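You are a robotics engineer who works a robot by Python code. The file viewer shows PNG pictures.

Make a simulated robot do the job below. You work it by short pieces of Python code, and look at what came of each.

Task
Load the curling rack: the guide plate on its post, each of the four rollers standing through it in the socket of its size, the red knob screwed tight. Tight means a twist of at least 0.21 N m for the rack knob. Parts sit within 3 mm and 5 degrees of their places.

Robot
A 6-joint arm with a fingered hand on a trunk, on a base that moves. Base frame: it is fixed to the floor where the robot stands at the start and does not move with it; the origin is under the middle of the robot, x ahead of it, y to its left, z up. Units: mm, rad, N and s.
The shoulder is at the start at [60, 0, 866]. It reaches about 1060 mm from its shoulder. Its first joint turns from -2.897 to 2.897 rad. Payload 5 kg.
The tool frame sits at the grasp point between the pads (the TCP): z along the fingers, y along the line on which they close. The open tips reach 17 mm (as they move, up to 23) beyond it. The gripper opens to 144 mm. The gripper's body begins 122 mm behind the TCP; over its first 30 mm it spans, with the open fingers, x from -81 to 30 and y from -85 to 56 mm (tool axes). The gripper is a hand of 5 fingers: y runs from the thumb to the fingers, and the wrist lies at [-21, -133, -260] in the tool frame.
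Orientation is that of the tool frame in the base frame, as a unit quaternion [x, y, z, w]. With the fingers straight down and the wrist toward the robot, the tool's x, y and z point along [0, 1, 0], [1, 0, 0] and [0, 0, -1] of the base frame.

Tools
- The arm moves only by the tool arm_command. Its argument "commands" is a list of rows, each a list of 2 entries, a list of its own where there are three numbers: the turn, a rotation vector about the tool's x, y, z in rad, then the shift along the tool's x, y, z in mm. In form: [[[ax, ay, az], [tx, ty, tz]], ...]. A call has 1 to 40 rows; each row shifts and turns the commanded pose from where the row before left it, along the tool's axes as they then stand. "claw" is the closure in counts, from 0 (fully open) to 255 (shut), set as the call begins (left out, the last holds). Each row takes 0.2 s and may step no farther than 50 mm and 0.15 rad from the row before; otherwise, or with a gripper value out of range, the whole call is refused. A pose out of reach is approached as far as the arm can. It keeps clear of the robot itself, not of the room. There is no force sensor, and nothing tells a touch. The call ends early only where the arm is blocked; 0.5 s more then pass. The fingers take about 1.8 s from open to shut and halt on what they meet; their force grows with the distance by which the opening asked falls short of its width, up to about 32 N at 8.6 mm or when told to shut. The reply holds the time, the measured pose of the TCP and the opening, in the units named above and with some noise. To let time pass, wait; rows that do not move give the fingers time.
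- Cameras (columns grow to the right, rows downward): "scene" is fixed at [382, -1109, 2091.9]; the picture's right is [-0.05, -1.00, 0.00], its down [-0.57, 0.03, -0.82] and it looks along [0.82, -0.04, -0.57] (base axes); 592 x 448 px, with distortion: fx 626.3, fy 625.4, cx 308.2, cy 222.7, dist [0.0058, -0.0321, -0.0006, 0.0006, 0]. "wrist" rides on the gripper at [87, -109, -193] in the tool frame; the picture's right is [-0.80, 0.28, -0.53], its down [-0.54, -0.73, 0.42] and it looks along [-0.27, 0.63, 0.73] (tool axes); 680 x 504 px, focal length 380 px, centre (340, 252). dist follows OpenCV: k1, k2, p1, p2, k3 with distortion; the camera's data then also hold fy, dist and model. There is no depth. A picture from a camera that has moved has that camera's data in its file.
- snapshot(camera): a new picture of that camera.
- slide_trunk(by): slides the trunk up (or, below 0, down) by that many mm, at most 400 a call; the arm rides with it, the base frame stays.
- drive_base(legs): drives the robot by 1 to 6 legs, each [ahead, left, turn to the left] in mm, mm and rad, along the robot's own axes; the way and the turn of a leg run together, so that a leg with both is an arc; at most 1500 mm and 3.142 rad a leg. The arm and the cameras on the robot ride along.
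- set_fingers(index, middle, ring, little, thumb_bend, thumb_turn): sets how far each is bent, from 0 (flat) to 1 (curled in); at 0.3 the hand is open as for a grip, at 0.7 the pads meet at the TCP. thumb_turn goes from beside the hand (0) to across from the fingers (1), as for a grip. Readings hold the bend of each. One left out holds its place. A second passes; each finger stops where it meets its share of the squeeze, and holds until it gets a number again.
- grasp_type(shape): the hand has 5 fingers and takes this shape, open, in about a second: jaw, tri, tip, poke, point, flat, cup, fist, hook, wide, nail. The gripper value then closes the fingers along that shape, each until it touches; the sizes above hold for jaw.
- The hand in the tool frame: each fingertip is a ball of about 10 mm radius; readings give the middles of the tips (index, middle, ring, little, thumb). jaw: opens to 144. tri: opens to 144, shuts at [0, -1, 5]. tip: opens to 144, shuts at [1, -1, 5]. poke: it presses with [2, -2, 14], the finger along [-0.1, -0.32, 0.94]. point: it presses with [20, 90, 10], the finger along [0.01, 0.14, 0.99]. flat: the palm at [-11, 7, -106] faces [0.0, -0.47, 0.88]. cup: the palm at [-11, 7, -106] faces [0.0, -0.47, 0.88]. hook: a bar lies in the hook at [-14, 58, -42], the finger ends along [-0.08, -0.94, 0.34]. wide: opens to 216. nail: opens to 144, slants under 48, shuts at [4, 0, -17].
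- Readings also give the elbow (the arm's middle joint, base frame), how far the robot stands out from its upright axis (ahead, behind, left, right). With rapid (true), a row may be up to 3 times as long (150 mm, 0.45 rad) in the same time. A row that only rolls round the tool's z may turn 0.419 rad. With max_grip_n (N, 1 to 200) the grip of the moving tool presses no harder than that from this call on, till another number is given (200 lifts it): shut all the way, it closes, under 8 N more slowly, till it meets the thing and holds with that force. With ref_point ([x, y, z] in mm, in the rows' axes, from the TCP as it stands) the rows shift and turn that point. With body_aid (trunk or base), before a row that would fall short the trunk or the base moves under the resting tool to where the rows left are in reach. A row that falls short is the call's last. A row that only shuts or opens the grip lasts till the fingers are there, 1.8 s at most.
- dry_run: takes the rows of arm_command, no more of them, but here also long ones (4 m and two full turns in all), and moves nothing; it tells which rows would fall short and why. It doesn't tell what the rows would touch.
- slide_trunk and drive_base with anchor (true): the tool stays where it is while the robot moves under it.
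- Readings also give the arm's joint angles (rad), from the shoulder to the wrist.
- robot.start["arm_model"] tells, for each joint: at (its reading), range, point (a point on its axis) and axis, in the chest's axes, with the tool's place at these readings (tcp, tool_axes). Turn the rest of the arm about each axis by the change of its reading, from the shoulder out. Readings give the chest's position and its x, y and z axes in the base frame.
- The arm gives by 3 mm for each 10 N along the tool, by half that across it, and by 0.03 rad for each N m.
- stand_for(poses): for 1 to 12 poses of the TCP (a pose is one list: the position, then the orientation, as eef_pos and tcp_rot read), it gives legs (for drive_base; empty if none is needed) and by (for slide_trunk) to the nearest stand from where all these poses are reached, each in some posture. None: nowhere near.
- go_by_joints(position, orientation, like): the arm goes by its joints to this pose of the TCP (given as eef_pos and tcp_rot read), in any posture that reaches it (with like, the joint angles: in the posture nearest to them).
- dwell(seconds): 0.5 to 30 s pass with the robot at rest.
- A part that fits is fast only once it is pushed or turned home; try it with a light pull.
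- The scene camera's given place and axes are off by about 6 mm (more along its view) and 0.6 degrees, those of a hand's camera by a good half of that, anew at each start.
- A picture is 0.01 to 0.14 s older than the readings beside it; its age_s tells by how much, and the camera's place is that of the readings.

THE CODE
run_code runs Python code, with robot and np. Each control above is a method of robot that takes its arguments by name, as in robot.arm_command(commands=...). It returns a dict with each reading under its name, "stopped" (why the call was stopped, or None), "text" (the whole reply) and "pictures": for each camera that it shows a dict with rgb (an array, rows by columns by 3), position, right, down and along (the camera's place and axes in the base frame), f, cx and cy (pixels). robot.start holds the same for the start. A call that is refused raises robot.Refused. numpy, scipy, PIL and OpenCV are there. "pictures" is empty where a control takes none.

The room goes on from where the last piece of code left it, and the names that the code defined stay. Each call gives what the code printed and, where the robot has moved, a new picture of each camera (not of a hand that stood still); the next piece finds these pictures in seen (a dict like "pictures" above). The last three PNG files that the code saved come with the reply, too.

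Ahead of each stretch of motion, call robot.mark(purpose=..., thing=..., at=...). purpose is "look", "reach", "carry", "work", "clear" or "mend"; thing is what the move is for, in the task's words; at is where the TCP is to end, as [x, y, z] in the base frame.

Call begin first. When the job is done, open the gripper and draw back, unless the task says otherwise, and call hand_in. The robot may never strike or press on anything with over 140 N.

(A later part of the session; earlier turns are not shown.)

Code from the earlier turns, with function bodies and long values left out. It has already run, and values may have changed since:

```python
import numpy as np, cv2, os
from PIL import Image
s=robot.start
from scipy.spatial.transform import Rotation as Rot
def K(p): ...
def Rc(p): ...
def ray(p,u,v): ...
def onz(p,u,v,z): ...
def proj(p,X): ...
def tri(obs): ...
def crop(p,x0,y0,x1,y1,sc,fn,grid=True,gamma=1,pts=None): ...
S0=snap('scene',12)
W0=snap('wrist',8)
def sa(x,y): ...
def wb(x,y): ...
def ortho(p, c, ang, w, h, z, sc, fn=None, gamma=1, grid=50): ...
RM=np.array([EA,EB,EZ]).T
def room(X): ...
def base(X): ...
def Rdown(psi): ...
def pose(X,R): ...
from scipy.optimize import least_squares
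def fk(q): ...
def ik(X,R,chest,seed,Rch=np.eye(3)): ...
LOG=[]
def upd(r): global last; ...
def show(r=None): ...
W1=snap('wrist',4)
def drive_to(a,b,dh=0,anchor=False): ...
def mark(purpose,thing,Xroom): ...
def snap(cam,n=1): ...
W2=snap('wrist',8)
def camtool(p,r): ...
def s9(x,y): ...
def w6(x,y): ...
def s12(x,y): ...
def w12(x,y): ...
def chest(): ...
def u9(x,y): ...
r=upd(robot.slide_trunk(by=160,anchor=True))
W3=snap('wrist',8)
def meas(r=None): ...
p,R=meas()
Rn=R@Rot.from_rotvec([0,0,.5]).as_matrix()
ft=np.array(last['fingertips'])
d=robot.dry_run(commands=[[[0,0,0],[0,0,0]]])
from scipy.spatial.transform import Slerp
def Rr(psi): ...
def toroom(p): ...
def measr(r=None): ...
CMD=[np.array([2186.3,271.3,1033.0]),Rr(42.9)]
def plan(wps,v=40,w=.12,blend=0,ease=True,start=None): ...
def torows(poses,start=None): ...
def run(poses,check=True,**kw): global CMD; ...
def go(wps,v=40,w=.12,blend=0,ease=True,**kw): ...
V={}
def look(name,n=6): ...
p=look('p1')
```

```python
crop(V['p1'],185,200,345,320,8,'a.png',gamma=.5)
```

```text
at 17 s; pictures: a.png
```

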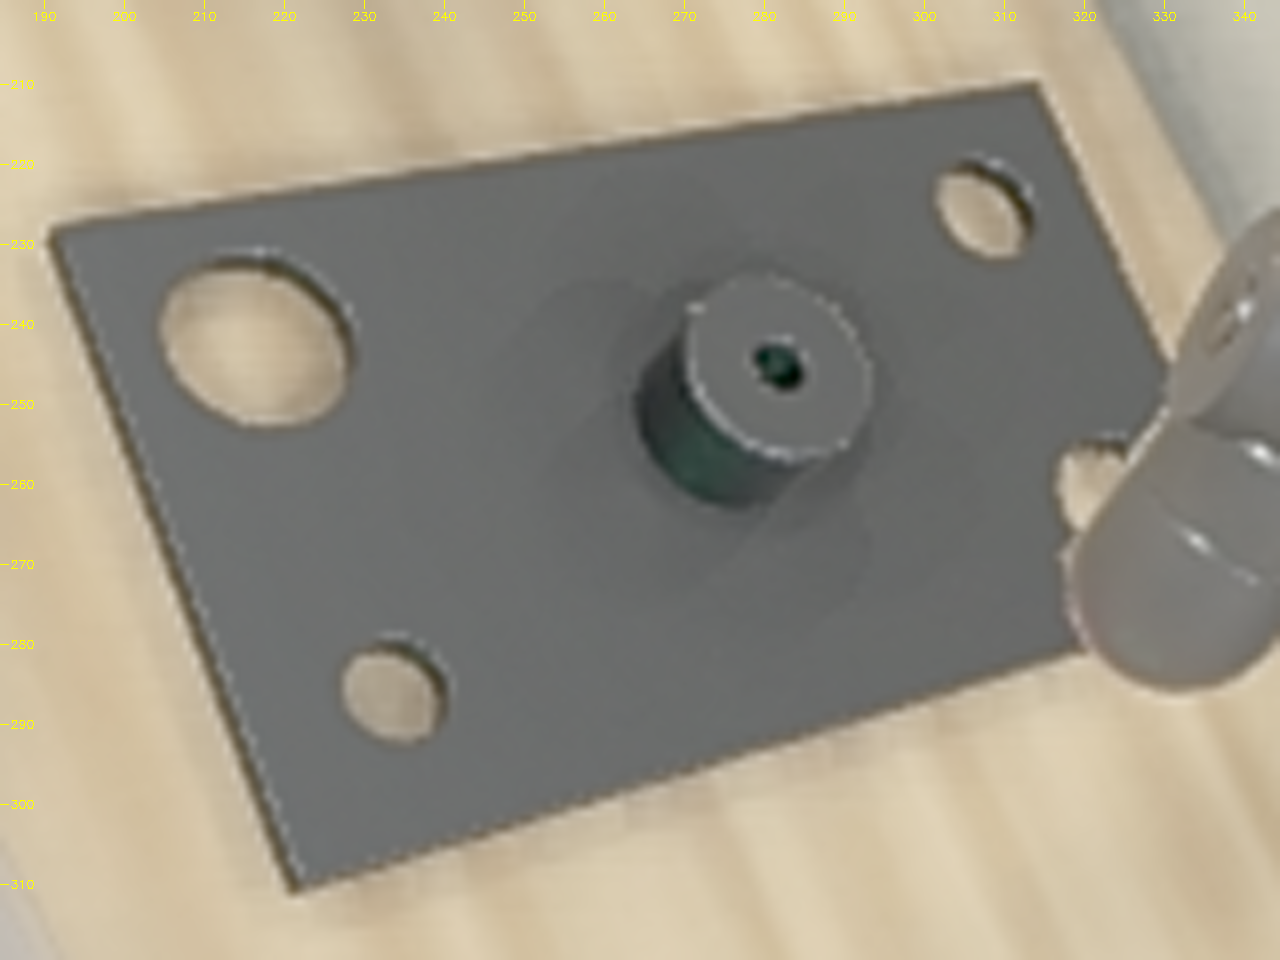

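```python
def c8(x,y): return (185+(x+.5)/8-.5,200+(y+.5)/8-.5)
P1=V['p1']
for n,a,b in [('c1',(48,230),(135,120)),('c2',(297,888),(272,518)),('c4',(1039,82),(958,353)),('hub',(779,366),(683,336)),('big',(257,340),(284,238)),('small',(394,690),(364,456)),('pink',(985,208),(892,409))]:
    X,e=tri([(P1,*c8(*a)),(V['w2'],*w12(*b))]);print(n,X,e[0])
X,e=tri([(P1,419,466),(V['w2'],313.3,139.5)]);print(X,e)
p_,R_=P1['meas']
uv=proj(P1,p_+P1['tips']@R_.T);print(uv)
CN=dict(position=np.array([87.4,-110,-192.3]),right=np.array([-0.7958,0.2830,-0.5354]),down=np.array([-0.5430,-0.7250,0.4238]),along=np.array([-0.2683,0.6279,0.7306]),f=380.4,cx=340.,cy=252.)
uv=proj(CN,P1['tips']);print(uv)
th=np.linspace(0,2*np.pi,40)
pts=[]
for t,(u,v) in zip(P1['tips'],uv):
    r=380.4*10/np.linalg.norm(t-CN['position']); pts+=list(zip(u+r*np.cos(th),v+r*np.sin(th)))
crop(P1,270,230,420,440,5,'a.png',gamma=.6,pts=pts)
```

```text
c1 [2375.49  899.92  780.05] 2.0005271915109106
c2 [2370.63  819.67  781.14] 2.3033594091467826
c4 [2513.25  890.01  783.68] 2.187709661325082
hub [2442.44  855.19  799.47] 2.114895801264492
big [2392.5   881.08  780.68] 2.02308133276091
small [2390.13  836.79  781.12] 1.9368125918176593
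pink [2495.3   874.39  782.12] 2.429977076058536
[2481.35  615.15  787.23] [np.float64(2.1596572623296932), np.float64(2.159657262329326)]
[[333.53 274.41]
 [361.12 293.51]
 [475.65 339.86]
 [516.68 355.03]
 [308.47 396.8 ]]
[[334.53 275.58]
 [362.11 294.67]
 [477.16 341.78]
 [518.26 357.03]
 [309.6  398.34]]
at 17 s; pictures: a.png
```

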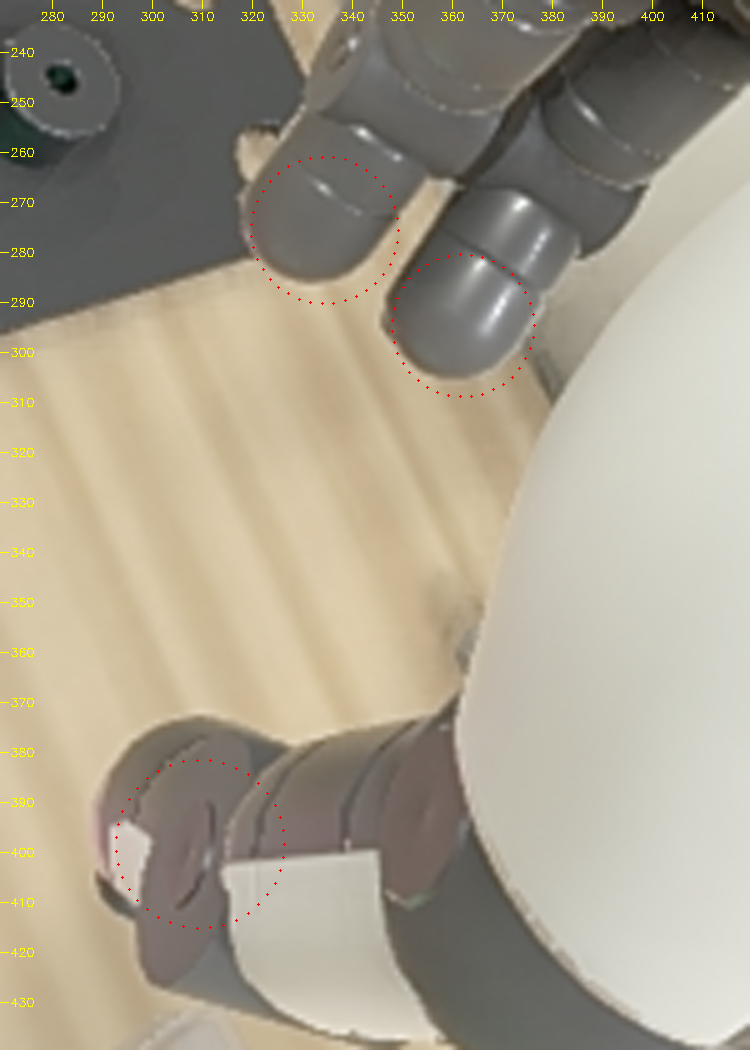

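```python
from scipy.ndimage import map_coordinates, gaussian_filter
def gray(p):
    if 'g' not in p: p['g']=np.asarray(p['rgbf'] if 'rgbf' in p else p['rgb'],np.float32).mean(2)
    return p['g']
def pj(C,R,X,f=380.4):
    c=(np.atleast_2d(X)-C)@R; return np.stack([f*c[:,0]/c[:,2]+340,f*c[:,1]/c[:,2]+252],1)
def findedge(img,uv,n,rng=2.5,pol=0,minc=4):
    # subpixel edge along normal n; pol=+1: brighter along +n
    t=np.arange(-rng,rng+.01,.125)
    S=uv[:,None,:]+t[None,:,None]*n[:,None,:]
    tg=np.stack([-n[:,1],n[:,0]],1)
    if img.ndim==2: chans=[img]
    else: chans=[img[...,k] for k in range(3)]
    G=[]
    for ch in chans:
        I=np.mean([map_coordinates(ch,[(S+o*tg[:,None,:])[...,1],(S+o*tg[:,None,:])[...,0]],order=1,mode='nearest') for o in (-.5,0,.5)],0)
        G.append(np.gradient(gaussian_filter(I,(0,4),mode='nearest'),.125,axis=1))
    g=G[0] if len(G)==1 else np.sqrt(np.mean(np.square(G),0))
    g=np.abs(g) if (pol==0 or len(G)>1) else g*pol
    i=np.argmax(g,1); ok=(i>1)&(i<len(t)-2); ii=np.clip(i,1,len(t)-2); k=np.arange(len(uv))
    a,b,c=g[k,ii-1],g[k,ii],g[k,ii+1]; off=t[ii]+.125*.5*(a-c)/(a-2*b+c-1e-9)
    ok&=(b>minc)&(uv[:,0]>3)&(uv[:,0]<676)&(uv[:,1]>3)&(uv[:,1]<500)
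    return uv+off[:,None]*n,ok,b
def fitball(p,uv0,r0,a0,a1):
    img=p['rgbf']; c=np.array(uv0,float); r=r0
    for it in range(4):
        th=np.radians(np.linspace(a0,a1,40)); n=np.stack([np.cos(th),np.sin(th)],1)
        e,ok,b=findedge(img,c+r*n,n,3 if it<2 else 1.5)
        x=least_squares(lambda x:np.linalg.norm(e[ok]-x[:2],axis=1)-x[2],[*c,r],loss='soft_l1',f_scale=.2); c=x.x[:2];r=x.x[2]
    return c,r,np.std(x.fun),ok.sum()
for nm,uv0,r0,a0,a1,k in [('p1',(361,291),14,30,200,1),('p1',(333,271),14,30,160,0),('w3',(349,228),13,40,220,0),('w3',(376,247),13,30,200,1)]:
    c,r,e,n=fitball(V[nm],uv0,r0,a0,a1); t=V[nm]['tips'][k]; print(nm,k,c,r,e,n,'pred',proj(CN,t)[0],'r mm',r*np.linalg.norm(t-CN['position'])/380.4)
crop(W1,370,0,520,110,7,'a.png')
crop(V['p1'],220,0,380,140,6,'b.png')
```

```text
p1 1 [360.14 291.61] 13.715555244914812 0.300645995649587 40 pred [362.11 294.67] r mm 9.6621031317493
p1 0 [332.03 271.04] 14.998747690585102 0.24639805002480977 40 pred [334.53 275.58] r mm 10.216220297761048
w3 0 [348.56 228.97] 12.952216792068482 0.21898153096733397 40 pred [349.76 231.97] r mm 9.679369291368166
w3 1 [373.77 247.14] 12.403816031850058 0.22125767144236902 40 pred [376.4  250.73] r mm 9.600905260696575
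at 17 s; pictures: a.png, b.png
```

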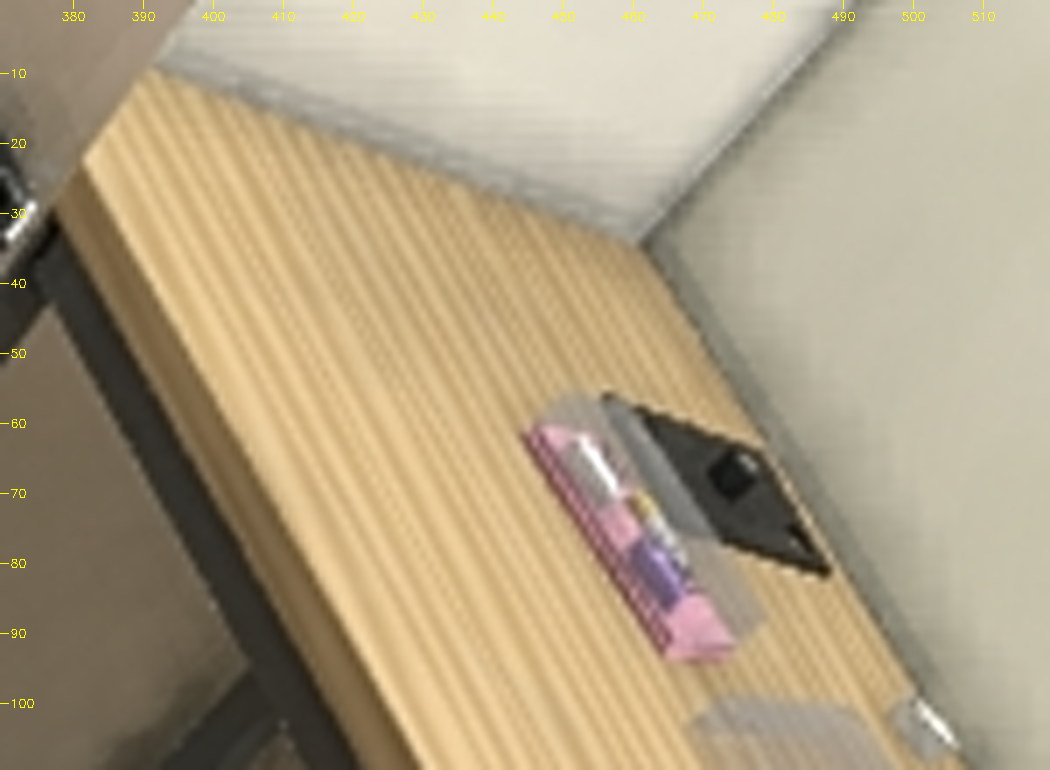

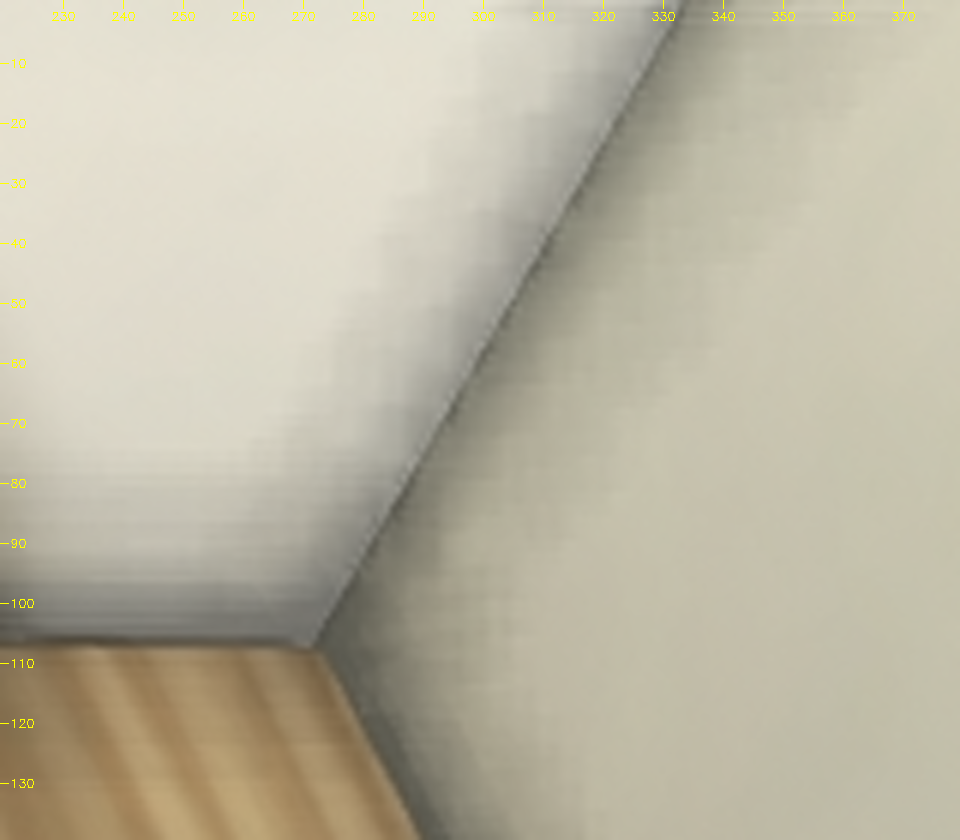

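```python
for nm,p,r in (('w0',W0,s),('w1',W1,LOG[0])):
    V[nm]=toroom(p); V[nm]['meas']=measr(r)
V['w2']['meas']=measr(LOG[1])
CN_R=Rc(CN); u_,_,vt=np.linalg.svd(CN_R); CN_R=u_@vt; CN_p=CN['position']
def orth(M): u,_,vt=np.linalg.svd(M); return u@vt
def rv(x): return Rot.from_rotvec(x).as_matrix()
class Fit:
    def __init__(s): s.v={}; s.pri={}
    def add(s,n,x,sig=None,mu=None):
        s.v[n]=np.atleast_1d(np.array(x,float)).copy()
        if sig is not None: s.pri[n]=(s.v[n].copy() if mu is None else np.atleast_1d(np.array(mu,float)),np.array(sig,float))
    def solve(s,fun,free=None,loss='soft_l1',nfev=40):
        free=free or list(s.v); sz=[len(s.v[n]) for n in free]; ix=np.cumsum([0]+sz)
        def un(x):
            d=dict(s.v); d.update({n:x[ix[i]:ix[i+1]] for i,n in enumerate(free)}); return d
        def f(x):
            d=un(x); r=fun(d)
            if loss!='linear': r=np.sign(r)*np.sqrt(2*(np.sqrt(1+r*r)-1))
            return np.concatenate([r]+[(d[n]-s.pri[n][0])/s.pri[n][1] for n in free if n in s.pri])
        x0=np.concatenate([s.v[n] for n in free])
        r=least_squares(lambda dx:f(x0+dx),np.zeros_like(x0),x_scale='jac',max_nfev=nfev,diff_step=None)
        s.v=un(x0+r.x); 
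        C=np.linalg.pinv(r.jac.T@r.jac); s.sd={n:np.sqrt(np.abs(np.diag(C)))[ix[i]:ix[i+1]] for i,n in enumerate(free)}; s.cost=r.cost; s.C=C; s.ix={n:slice(ix[i],ix[i+1]) for i,n in enumerate(free)}
        return r
def toolprior(p):
    # tool pose from the camera's data (nominal mount) and from the reading, averaged
    Rt=orth(Rc(p))@CN_R.T; pt=p['position']-Rt@CN_p
    pm,Rm=p['meas']; return (pt+pm)/2, orth(Rt+Rm)
def toolpose(d,nm):
    p,R=V[nm]['tp']; x=d['v_'+nm]; return p+x[:3],rv(x[3:]/1000)@R
def campose(d,nm):
    p,R=toolpose(d,nm); h=d['he']; return p+R@(CN_p+h[:3]),R@CN_R@rv(h[3:]/1000)
for nm in V: V[nm]['tp']=toolprior(V[nm])
def u7(x,y): return (370+(x+.5)/7-.5,(y+.5)/7-.5)
obs={'c1':{'p1':c8(48,230),'w2':w12(135,120),'w1':u9(232,146)},'c2':{'p1':c8(297,888),'w2':w12(272,518)},'c4':{'p1':c8(1039,82),'w2':w12(958,353),'w1':u9(447,218)},
'c3':{'w2':w12(1103,710),'w1':u9(528,376)},'hub':{'p1':c8(779,366),'w2':w12(683,336),'w1':u9(415,236),'w0':wb(328,207)},'big':{'p1':c8(257,340),'w2':w12(284,238)},'small':{'p1':c8(394,690),'w2':w12(364,456)},'pink':{'p1':c8(985,208),'w2':w12(892,409)},
'green':{'p1':(419,466),'w2':(313.3,139.5),'w1':u9(757,772),'w0':wb(462,412)},'corner':{'p1':(272.3,107.5),'w1':u7(641,245)},'tray':{'w1':(452,128.3),'w2':(50.5,149.3),'w0':wb(318,400)},
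'cab':{'w1':(342.7,133.3),'w0':(492,98.5)},'knob':{'w0':wb(546,555),'w2':(312,235.5)},'stud':{'w0':wb(662,650),'w2':w6(625,505)}}
tipobs=[('p1',1,(360.14,291.61)),('p1',0,(332.03,271.04)),('w3',0,(348.56,228.97)),('w3',1,(373.77,247.14))]
F=Fit(); F.add('he',np.zeros(6),[2.5]*3+[4.5]*3)
for nm in ['w0','w1','w2','p1']: F.add('v_'+nm,np.zeros(6),[.7]*3+[1.2]*3)
for k,o in obs.items(): F.add(k,tri([(V[n],*uv) for n,uv in o.items()])[0])
def res(d):
    r=[]; cp={n:campose(d,n) for n in ['w0','w1','w2','p1']}
    for k,o in obs.items():
        for n,uv in o.items(): r+=list((pj(*cp[n],d[k])[0]-uv)/(.6 if k in('green','knob','tray') else .35))
    h=d['he']
    for n,k,uv in tipobs: r+=list((pj(CN_p+h[:3],CN_R@rv(h[3:]/1000),V[n]['tips'][k])[0]-uv)/1.0)
    zs=np.array([d[k][2] for k in ['c1','c2','c3','c4','big','small','pink']]); r+=list((zs-zs.mean())/.3); r.append((d['corner'][2]+3-zs.mean())/1)
    return np.array(r)
F.solve(res);print(F.cost)
for k in F.v: print(k,F.v[k],F.sd[k])
```

```text
13.745262899465434
he [-1.5  -1.39  0.41 -1.47  3.57  5.77] [0.92 1.47 1.66 1.79 1.59 2.14]
v_w0 [ 0.03 -0.21 -0.11 -0.26  0.17 -0.76] [0.7  0.69 0.69 1.16 0.98 0.92]
v_w1 [ 0.02  0.29  0.31  0.42 -0.3   0.07] [0.69 0.66 0.67 1.09 0.96 0.88]
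v_w2 [-0.04 -0.11  0.05  0.05 -0.04  0.04] [0.62 0.64 0.66 1.1  1.12 0.99]
v_p1 [-0.02  0.04 -0.25  0.05  0.07  0.22] [0.64 0.67 0.67 1.18 1.19 1.15]
c1 [2377.61  896.7   782.12] [1.84 1.21 2.4 ]
c2 [2372.89  817.18  782.15] [1.81 1.01 2.38]
c4 [2518.13  888.29  782.3 ] [2.17 1.22 2.4 ]
c3 [2513.3   810.11  782.16] [2.31 1.44 2.4 ]
hub [2446.54  853.42  797.78] [2.04 1.14 2.49]
big [2394.76  878.2   782.12] [1.87 1.16 2.41]
small [2392.26  834.2   782.12] [1.85 1.05 2.39]
pink [2498.92  871.92  782.14] [2.12 1.16 2.4 ]
green [2482.7   612.12  787.25] [1.95 1.13 2.12]
corner [2536.66 1033.8   779.18] [2.44 1.9  2.59]
tray [2097.29  587.73  785.65] [1.79 1.54 2.37]
cab [1742.1   593.18  738.56] [3.87 2.52 3.11]
knob [2383.5   425.61  799.22] [3.28 1.75 3.7 ]
stud [2140.73  263.93  877.78] [1.74 0.93 2.57]
at 17 s; pictures: none, as the robot has not moved
```

```python
go([([2441,850,850],30),([2444,853,828],30,15)],v=35,blend=.7,claw=172)
print(last['fingertips'])
p=look('p2')
crop(p,180,200,460,440,4.5,'a.png',gamma=.55)
S=snap('scene',4); crop(S,220,120,330,240,8,'b.png',gamma=.8)
```

```text
t 19.1 stop None tcp room [2443.13  853.08  826.7 ] psi 30.0 z [-0.01 -0.   -1.  ] w 47.1 tri
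   q [0.051, 1.079, 0.0, 0.752, -0.367, 0.796, 0.059] base [1732.47  252.2 ] 0.006 chest z 1024.7
   meas-cmd [-0.87  0.08 -1.3 ] rot(mrad) [-2.43 10.49 -0.03]
[[12.3, 33.1, 5.2], [-11.9, 34.2, 4.4], [-35.1, -9.8, -78.0], [-51.4, -12.4, -88.1], [-0.3, -35.5, 3.7]]
at 19 s; pictures: scene, wrist, a.png, b.png
```

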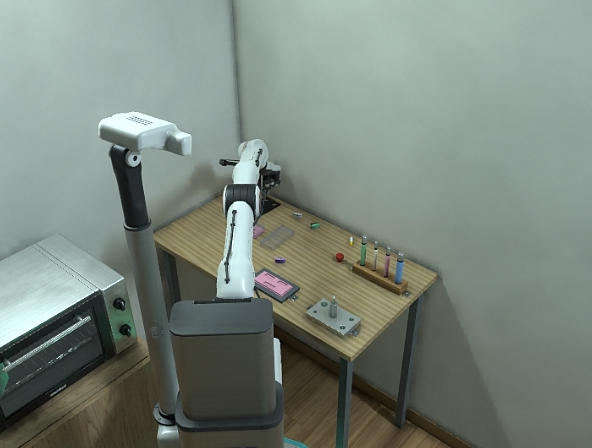

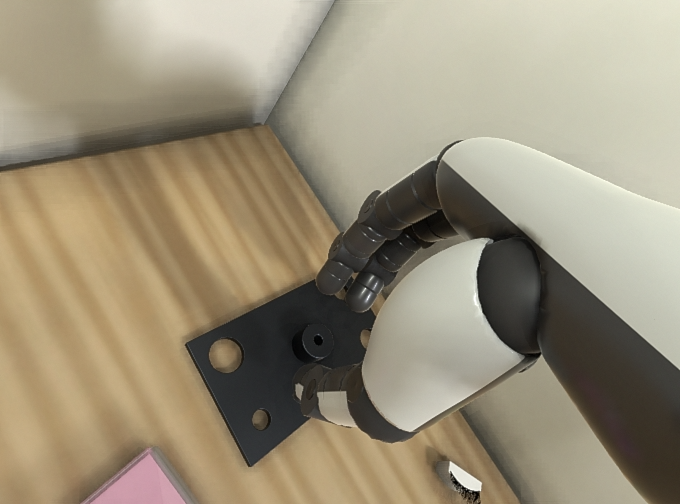

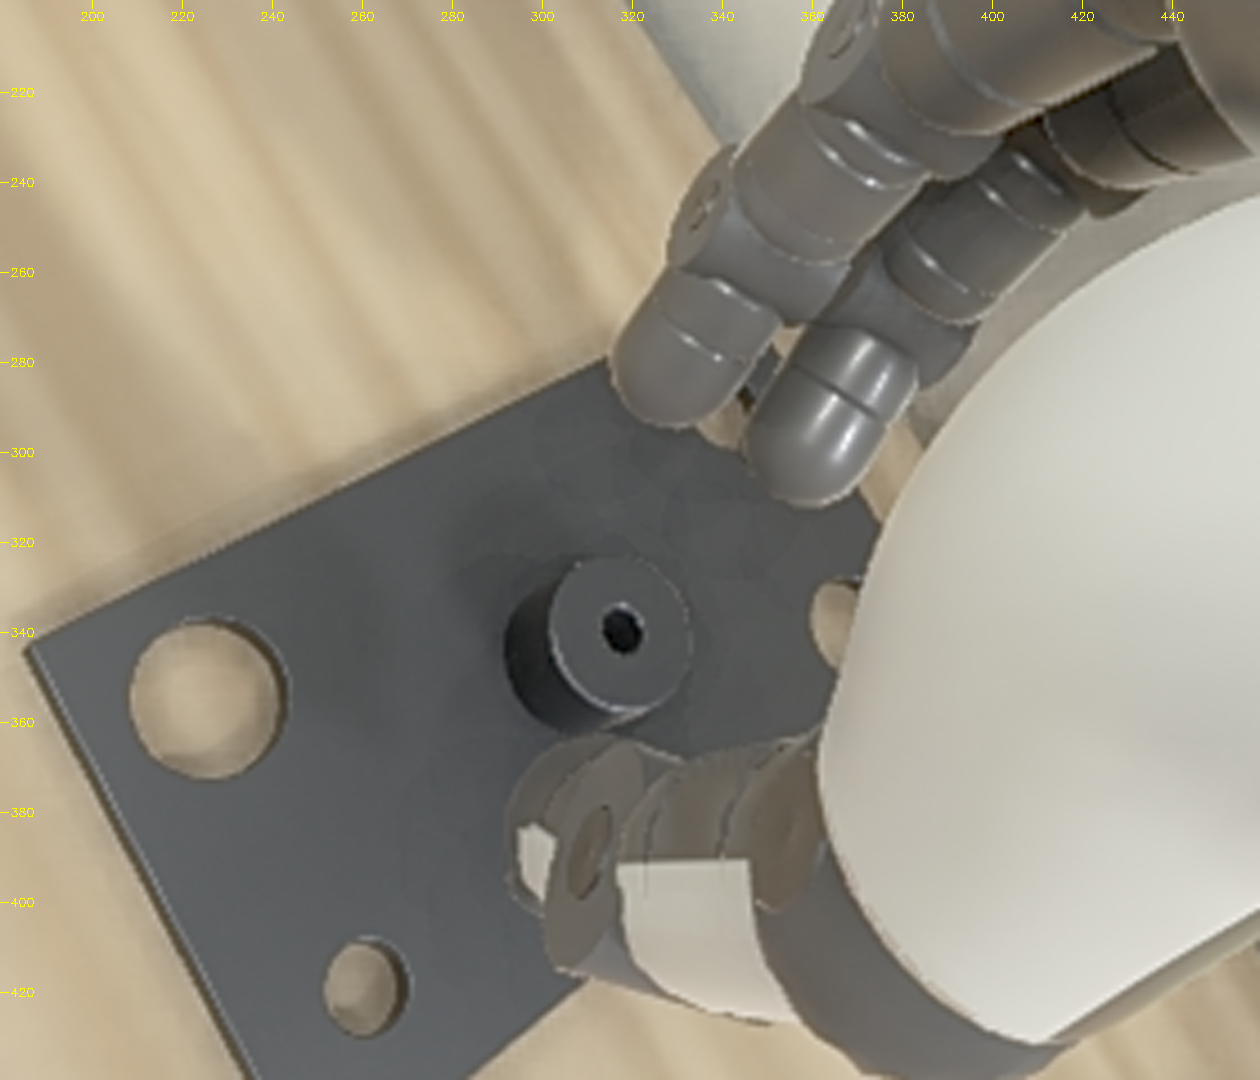

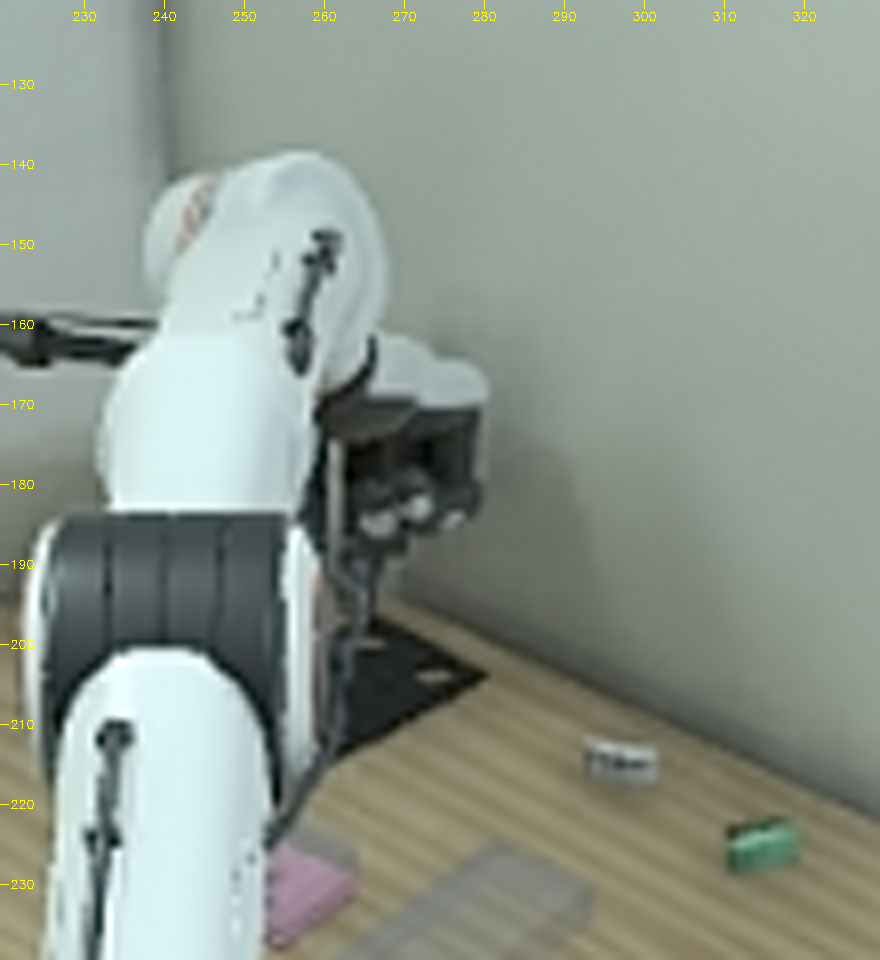

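```python
def objpose(x):  # x: pos(3), yaw deg, optional tilt (mrad about a,b)
    R=Rot.from_euler('z',x[3],degrees=True).as_matrix()
    if len(x)>4: R=rv([x[4]/1000,x[5]/1000,0])@R
    return x[:3],R
def circ(c,r,th,z): 
    n=np.stack([np.cos(th),np.sin(th),0*th],1); return np.array([c[0],c[1],0])+r*n+np.outer(np.broadcast_to(z,th.shape),[0,0,1]),n
def seg(a,b,t,z,n):
    P=np.outer(1-t,[a[0],a[1],0])+np.outer(t,[b[0],b[1],0])+np.outer(np.broadcast_to(z,t.shape),[0,0,1]); return P,np.tile([n[0],n[1],0.],(len(t),1))
TC=np.linspace(0,2*np.pi,48,endpoint=False); TS=np.linspace(.04,.96,40)
SG={'big':(-1,1),'small':(-1,-1),'pink':(1,1),'green':(1,-1)}
def plate_geo(d):
    L,Wd,t=d['pl_dim']; hx,hy=d['hxy']; out=[]
    for a,b,n in [((-L,Wd),(L,Wd),(0,1)),((-L,-Wd),(L,-Wd),(0,-1)),((L,-Wd),(L,Wd),(1,0)),((-L,-Wd),(-L,Wd),(-1,0))]: out.append(seg(a,b,TS,0,n))
    for i,(k,(sx,sy)) in enumerate(SG.items()):
        P,n=circ((sx*hx,sy*hy),d['pl_r'][i],TC,0); out.append((P,-n))
    return np.vstack([o[0] for o in out]),np.vstack([o[1] for o in out])
def samp(img,uv):
    if img.ndim==2: return map_coordinates(img,[uv[:,1],uv[:,0]],order=1,mode='nearest')
    return np.stack([map_coordinates(img[...,k],[uv[:,1],uv[:,0]],order=1,mode='nearest') for k in range(3)],1)
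def imnormal(C,R,P,N,T=None):
    T=np.cross([0,0,1.],N) if T is None else T
    uv=pj(C,R,P); t=pj(C,R,P+.1*T)-uv; n=np.stack([t[:,1],-t[:,0]],1); n/=np.linalg.norm(n,axis=1)[:,None]
    n*=np.sign(((pj(C,R,P+.1*N)-uv)*n).sum(1))[:,None]; return uv,n
ES={}
def plate_edges(d,nm,pose,rng=2.5,dark=70,bright=25,mask=None):
    C,R=campose(d,nm); o,Ro=pose(d); P,N=plate_geo(d); Cl=Ro.T@(C-o)
    low=(((Cl-P)*N).sum(1)>0)*1.
    def g(d,low=low):
        o,Ro=pose(d); P,N=plate_geo(d); P=P-np.outer(low*d['pl_dim'][2],[0,0,1]); return o+P@Ro.T
    uv,n=imnormal(C,R,g(d),N@Ro.T); img=gray(V[nm])
    e,ok,b=findedge(img,uv,n,rng,1,8)
    ins=samp(img,e-2.5*n); out=samp(img,e+2*n); ok&=(ins<dark)&(out>ins+bright)
    if mask is not None: ok&=mask(e)
    ES[(nm,'plate')]=dict(nm=nm,g=g,e=e,n=n,ok=ok,sig=.35,bias='b_pl')
def hub_edges(d,nm,pose,rng=2,mask=None):
    C,R=campose(d,nm); o,Ro=pose(d)
    def g(d):
        o,Ro=pose(d); return o+circ((0,0),d['hub'][2],TC[::2],d['hub'][1])[0]@Ro.T
    uv,n=imnormal(C,R,g(d),circ((0,0),1,TC[::2],0)[1]@Ro.T); e,ok,b=findedge(gray(V[nm]),uv,n,rng,1,3)
    if mask is not None: ok&=mask(e)
    ES[(nm,'bore')]=dict(nm=nm,g=g,e=e,n=n,ok=ok,sig=.3)
def eres(d,keys=None):
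    r=[];cp={}
    for k,E in ES.items():
        if keys is not None and k not in keys: continue
        if E['nm'] not in cp: cp[E['nm']]=campose(d,E['nm'])
        ok=E['ok']; uv=pj(*cp[E['nm']],E['g'](d)[ok])
        b=d[E['bias']][0] if E.get('bias') else 0
        r.append((((uv-E['e'][ok])*E['n'][ok]).sum(1)+b)/E['sig'])
    return np.concatenate(r)
def eshow(d,nm,box,sc,fn,gamma=.6,extra=None):
    im=crop(V[nm],*box,sc,fn,gamma=gamma); x0,y0=box[:2]; cp=campose(d,nm)
    def dot(uv,c):
        for u,v in uv: cv2.circle(im,(int(round((u-x0+.5)*sc-.5)),int(round((v-y0+.5)*sc-.5))),1,c,-1)
    for k,E in ES.items():
        if E['nm']==nm:
            uv=pj(*cp,E['g'](d)); dot(uv[~E['ok']],(0,120,255)); dot(uv[E['ok']],(255,0,0))
    if extra is not None: dot(pj(*cp,extra),(0,255,0))
    Image.fromarray(im).save(fn)
def estat(d,keys=None):
    for k in (keys or ES): 
        r=eres(d,[k])*ES[k]['sig']; print(k,len(r),'mean %.2f rms %.2f'%(r.mean(),np.sqrt((r**2).mean())) if len(r) else '')
def addview(nm):
    V[nm]['tp']=toolprior(V[nm]); F.add('v_'+nm,np.zeros(6),[.7]*3+[1.2]*3)
addview('p2');addview('w3')
def c45(x,y): return (180+(x+.5)/4.5-.5,200+(y+.5)/4.5-.5)
obs['c1']['p2']=c45(25,652);obs['big']['p2']=c45(210,697);obs['small']['p2']=c45(367,987);obs['hub']['p2']=c45(622,630);obs['corner']['p2']=(269,124.5)
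obs={('pt_'+k):o for k,o in obs.items()}
for k in obs: F.v[k]=F.v.pop(k[3:])
c,r,e,n=fitball(V['p2'],(329,280),14,30,190);tipobs.append(('p2',0,c));print(c,r,e)
c,r,e,n=fitball(V['p2'],(359,298),14,30,190);tipobs.append(('p2',1,c));print(c,r,e)
def pres(d,skip=()):
    r=[]; cp={}
    for k,o in obs.items():
        if k in skip: continue
        for n,uv in o.items():
            if n not in cp: cp[n]=campose(d,n)
            r+=list((pj(*cp[n],d[k])[0]-uv)/(.7 if k[3:] in('green','knob','tray','corner') else .4))
    h=d['he']
    for n,k,uv in tipobs: r+=list((pj(CN_p+h[:3],CN_R@rv(h[3:]/1000),V[n]['tips'][k])[0]-uv)/1.2)
    return np.array(r)
F.solve(pres)
F.add('plate0',[*F.v['pt_hub'][:2],F.v['pt_big'][2],-3.45]);F.add('pl_dim',[70.3,39.6,3],[5,5,1]);F.add('hxy',[52.1,22]);F.add('pl_r',[11.3,6.3,7.8,9.5],[2]*4);F.add('hub',[12,16,3.2],[2,5,1]);F.add('b_pl',0,.3)
pose0=lambda d:objpose(d['plate0'])
for it in range(3):
    for nm in ['p1','p2','w2','w3']: plate_edges(F.v,nm,pose0,rng=2.5 if it==0 else 1.5,dark=90)
    for nm in ['p1','p2']: hub_edges(F.v,nm,pose0)
    F.solve(lambda d:np.r_[pres(d),eres(d)],nfev=15)
estat(F.v)
for k in ['he','plate0','pl_dim','hxy','pl_r','hub','b_pl','v_p1','v_p2','v_w2','v_w3','pt_corner']: print(k,F.v[k],F.sd[k])
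o,Ro=pose0(F.v);ex=o+np.vstack([circ((0,0),F.v['hub'][0],TC,z)[0] for z in (0,F.v['hub'][1])])
eshow(F.v,'p2',(180,260,400,480),5.5,'a.png',extra=ex)
```

```text
[328.64 281.22] 13.469373265185862 0.2852357770218481
[359.13 297.67] 14.55223956726432 0.4358751683945444
('p1', 'plate') 300 mean -0.00 rms 0.14
('p2', 'plate') 200 mean 0.02 rms 0.18
('w2', 'plate') 290 mean -0.01 rms 0.17
('w3', 'plate') 285 mean -0.01 rms 0.17
('p1', 'bore') 24 mean 0.13 rms 0.19
('p2', 'bore') 24 mean -0.07 rms 0.18
he [-1.38 -0.82  0.92 -1.07  4.91  5.27] [0.8  1.37 1.64 0.87 0.93 1.12]
plate0 [2445.23  852.07  783.93   -3.55] [1.53 0.66 1.67 0.08]
pl_dim [69.63 39.73  3.19] [0.12 0.08 0.18]
hxy [51.81 21.9 ] [0.08 0.04]
pl_r [10.74  5.76  7.23  8.69] [0.04 0.04 0.06 0.07]
hub [12.   16.79  3.27] [2.   0.14 0.04]
b_pl [0.17] [0.05]
v_p1 [ 0.28 -0.39 -0.54 -0.16  0.08 -0.1 ] [0.44 0.45 0.46 1.05 0.97 0.86]
v_p2 [-0.24  0.31 -0.3  -0.1   0.16  0.85] [0.49 0.54 0.49 1.09 1.03 0.9 ]
v_w2 [-0.1   0.43  0.38  0.7   0.65 -0.06] [0.57 0.57 0.59 0.91 0.88 0.84]
v_w3 [-0.06 -0.39  0.26 -0.49 -0.88 -0.17] [0.57 0.59 0.59 0.91 0.88 0.85]
pt_corner [2533.31 1028.48  784.43] [3.67 2.68 3.74]
at 19 s; pictures: a.png
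```

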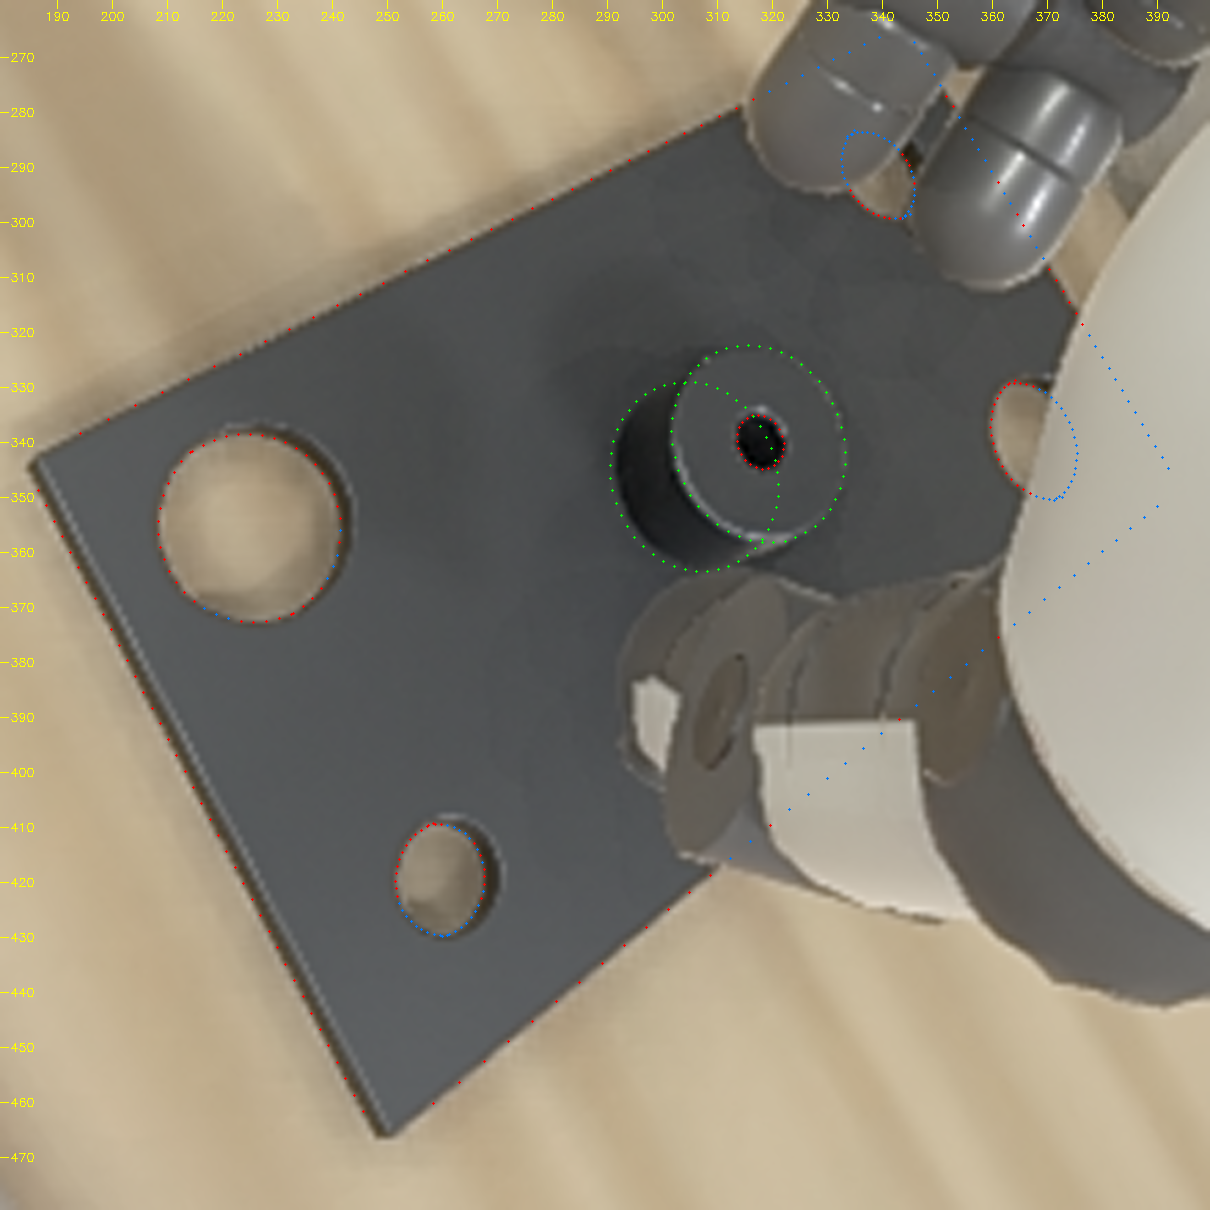

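```python
F.pri['hxy']=(np.array([52,22.]),np.array([.05,.05])); F.pri['pl_dim']=(np.array([70,40,3.]),np.array([.1,.1,.2]))
F.solve(lambda d:np.r_[pres(d),eres(d)],nfev=15)
for k in ['he','plate0','pl_dim','hxy','pl_r','hub','b_pl']: print(k,F.v[k],F.sd[k])
tp,tR=toolpose(F.v,'p2'); o,Ro=pose0(F.v)
print('tool',tp,'hub in tool',tR.T@(o-tp))
def corr(nm,Xdes,Rdes,d=None):
    # command that brings the true tool pose to (Xdes,Rdes), given the offset seen in view nm
    tp,tR=toolpose(d or F.v,nm); cp,cR=V[nm]['cmd']
    return np.asarray(Xdes)+(cp-tp), cR@tR.T@Rdes
Rd=Rr(30); Xd=o+[0,0,16.6]-Rd@[0,0.8,0]
X,R=corr('p2',Xd,Rd); print(Xd,X)
go([(X+[0,0,12],R,12),(X,R,6)])
p=look('p3');addview('p3')
for it in range(2):
    plate_edges(F.v,'p3',pose0,rng=3 if it==0 else 1.5,dark=90); hub_edges(F.v,'p3',pose0)
    F.solve(eres,free=['v_p3'])
tp,tR=toolpose(F.v,'p3');print('hub in tool',tR.T@(o-tp),F.v['v_p3'],last['fingertips'])
eshow(F.v,'p3',(190,250,410,500),4.5,'a.png')
```

```text
he [-0.96 -1.4   0.18 -1.33  4.98  5.01] [0.78 1.35 1.62 0.87 0.89 1.09]
plate0 [2445.34  852.57  783.61   -3.53] [1.54 0.63 1.67 0.07]
pl_dim [69.92 39.91  3.14] [0.06 0.05 0.13]
hxy [51.99 21.98] [0.04 0.03]
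pl_r [10.75  5.75  7.2   8.66] [0.04 0.04 0.06 0.07]
hub [12.   16.9   3.28] [2.   0.13 0.04]
b_pl [0.14] [0.04]
tool [2442.9   854.24  826.59] hub in tool [-2.83  1.73 42.95]
[2444.65  852.17  800.21] [2445.75  850.93  801.62]
t 20.5 stop None tcp room [2445.35  851.99  802.4 ] psi 30.0 z [ 0.01  0.   -1.  ] w 47.1 tri
   q [0.051, 1.086, 0.0, 0.805, -0.372, 0.709, 0.108] base [1732.47  252.2 ] 0.006 chest z 1024.8
   meas-cmd [-0.4   1.07  0.78] rot(mrad) [-1.48  2.88  1.9 ]
hub in tool [ 0.34  0.77 18.63] [-0.51  0.15 -0.91 -0.87 -0.58  0.76] [[12.3, 33.1, 5.2], [-11.9, 34.2, 4.4], [-35.1, -9.8, -78.0], [-51.4, -12.4, -88.1], [-0.7, -35.3, 4.6]]
at 21 s; pictures: scene, wrist, a.png
```

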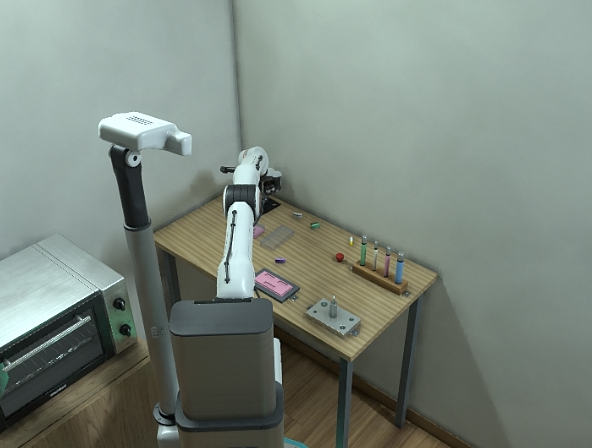

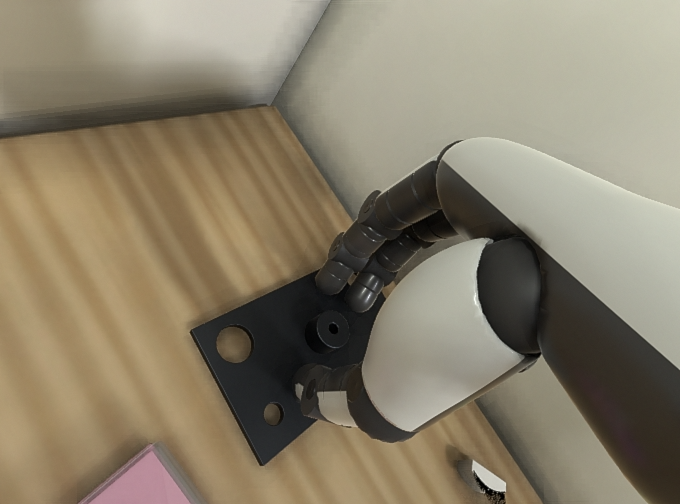

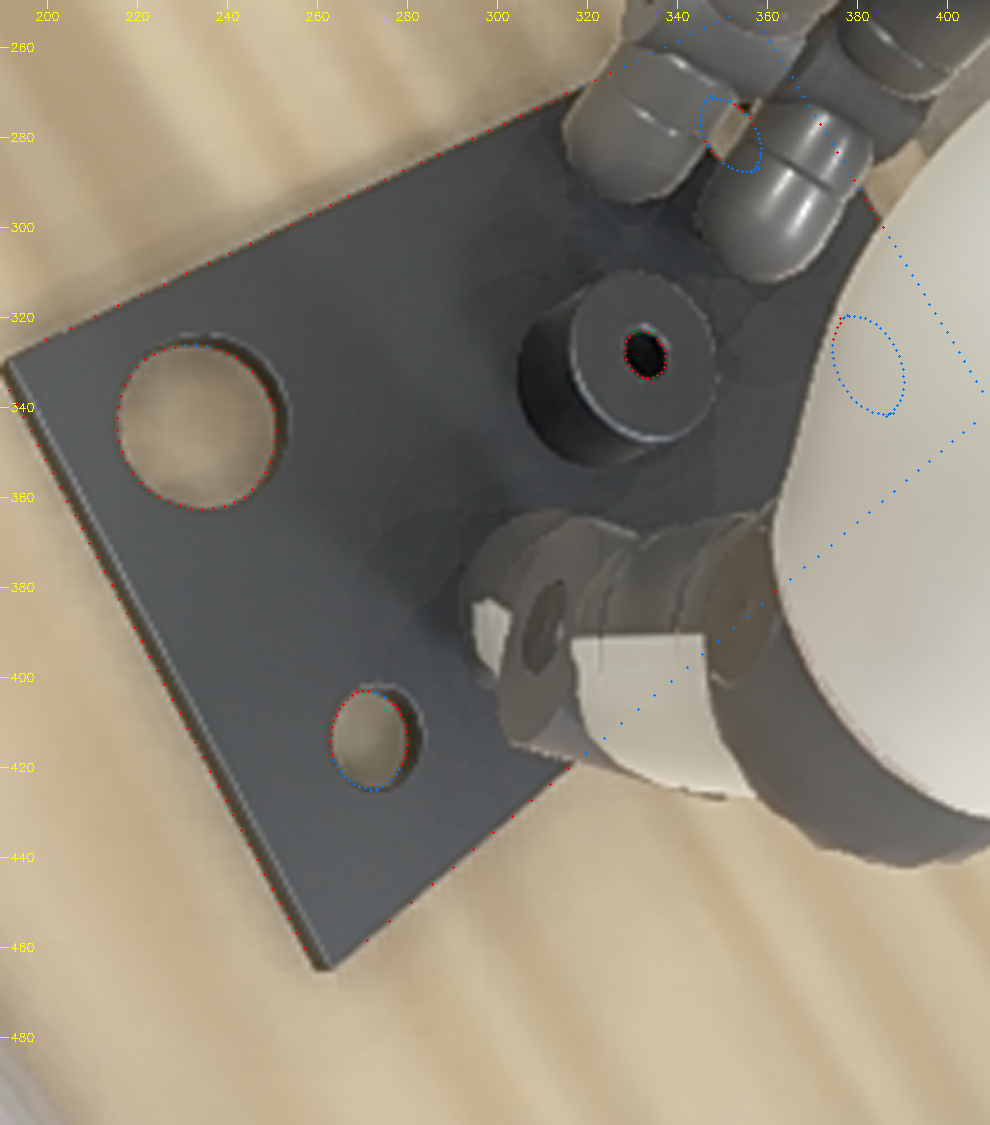

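```python
go([(CMD[0]+[0,0,-2.2],None)])
run([tuple(CMD)],claw=255,max_grip_n=30)
print(last['fingertips'],last['bend'])
p=look('p4');addview('p4')
F.add('plate1',np.r_[F.v['plate0'],0,0])
pose1=lambda d:objpose(d['plate1'])
for it in range(3):
    plate_edges(F.v,'p4',pose1,rng=3 if it==0 else 1.5,dark=90); hub_edges(F.v,'p4',pose1)
    F.solve(lambda d:eres(d,[('p4','plate'),('p4','bore')]),free=['plate1'])
tp,tR=toolpose(F.v,'p4');o1,R1=pose1(F.v);print('hub in tool',tR.T@(o1-tp),F.v['plate1'],F.sd['plate1'])
eshow(F.v,'p4',(190,250,410,500),4.5,'a.png')
```

```text
t 20.9 stop None tcp room [2445.55  851.77  802.2 ] psi 30.0 z [ 0.01  0.   -1.  ] w 47.1 tri
   q [0.052, 1.089, 0.0, 0.801, -0.37, 0.712, 0.105] base [1732.47  252.2 ] 0.006 chest z 1024.8
   meas-cmd [-0.19  0.84  2.78] rot(mrad) [-1.17  4.85  1.91]
t 22.6 stop None tcp room [2445.23  852.42  802.  ] psi 30.07 z [ 0.01  0.   -1.  ] w 12.0 tri
   q [0.052, 1.091, 0.0, 0.796, -0.37, 0.716, 0.103] base [1732.47  252.2 ] 0.006 chest z 1024.7
   meas-cmd [-0.52  1.5   2.58] rot(mrad) [-1.18  4.85  3.16]
[[11.8, 13.5, 6.1], [-12.3, 15.6, 5.8], [-34.7, -9.1, -80.6], [-50.2, -11.3, -90.1], [-0.9, -19.2, 4.1]] [0.67, 0.67, 0.96, 0.97, 0.66, 1.0]
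hub in tool [-0.09  0.53 18.52] [2445.39  852.26  783.97   -3.62    1.09    5.77] [0.07 0.03 0.12 0.05 2.64 3.04]
at 23 s; pictures: scene, wrist, a.png
```

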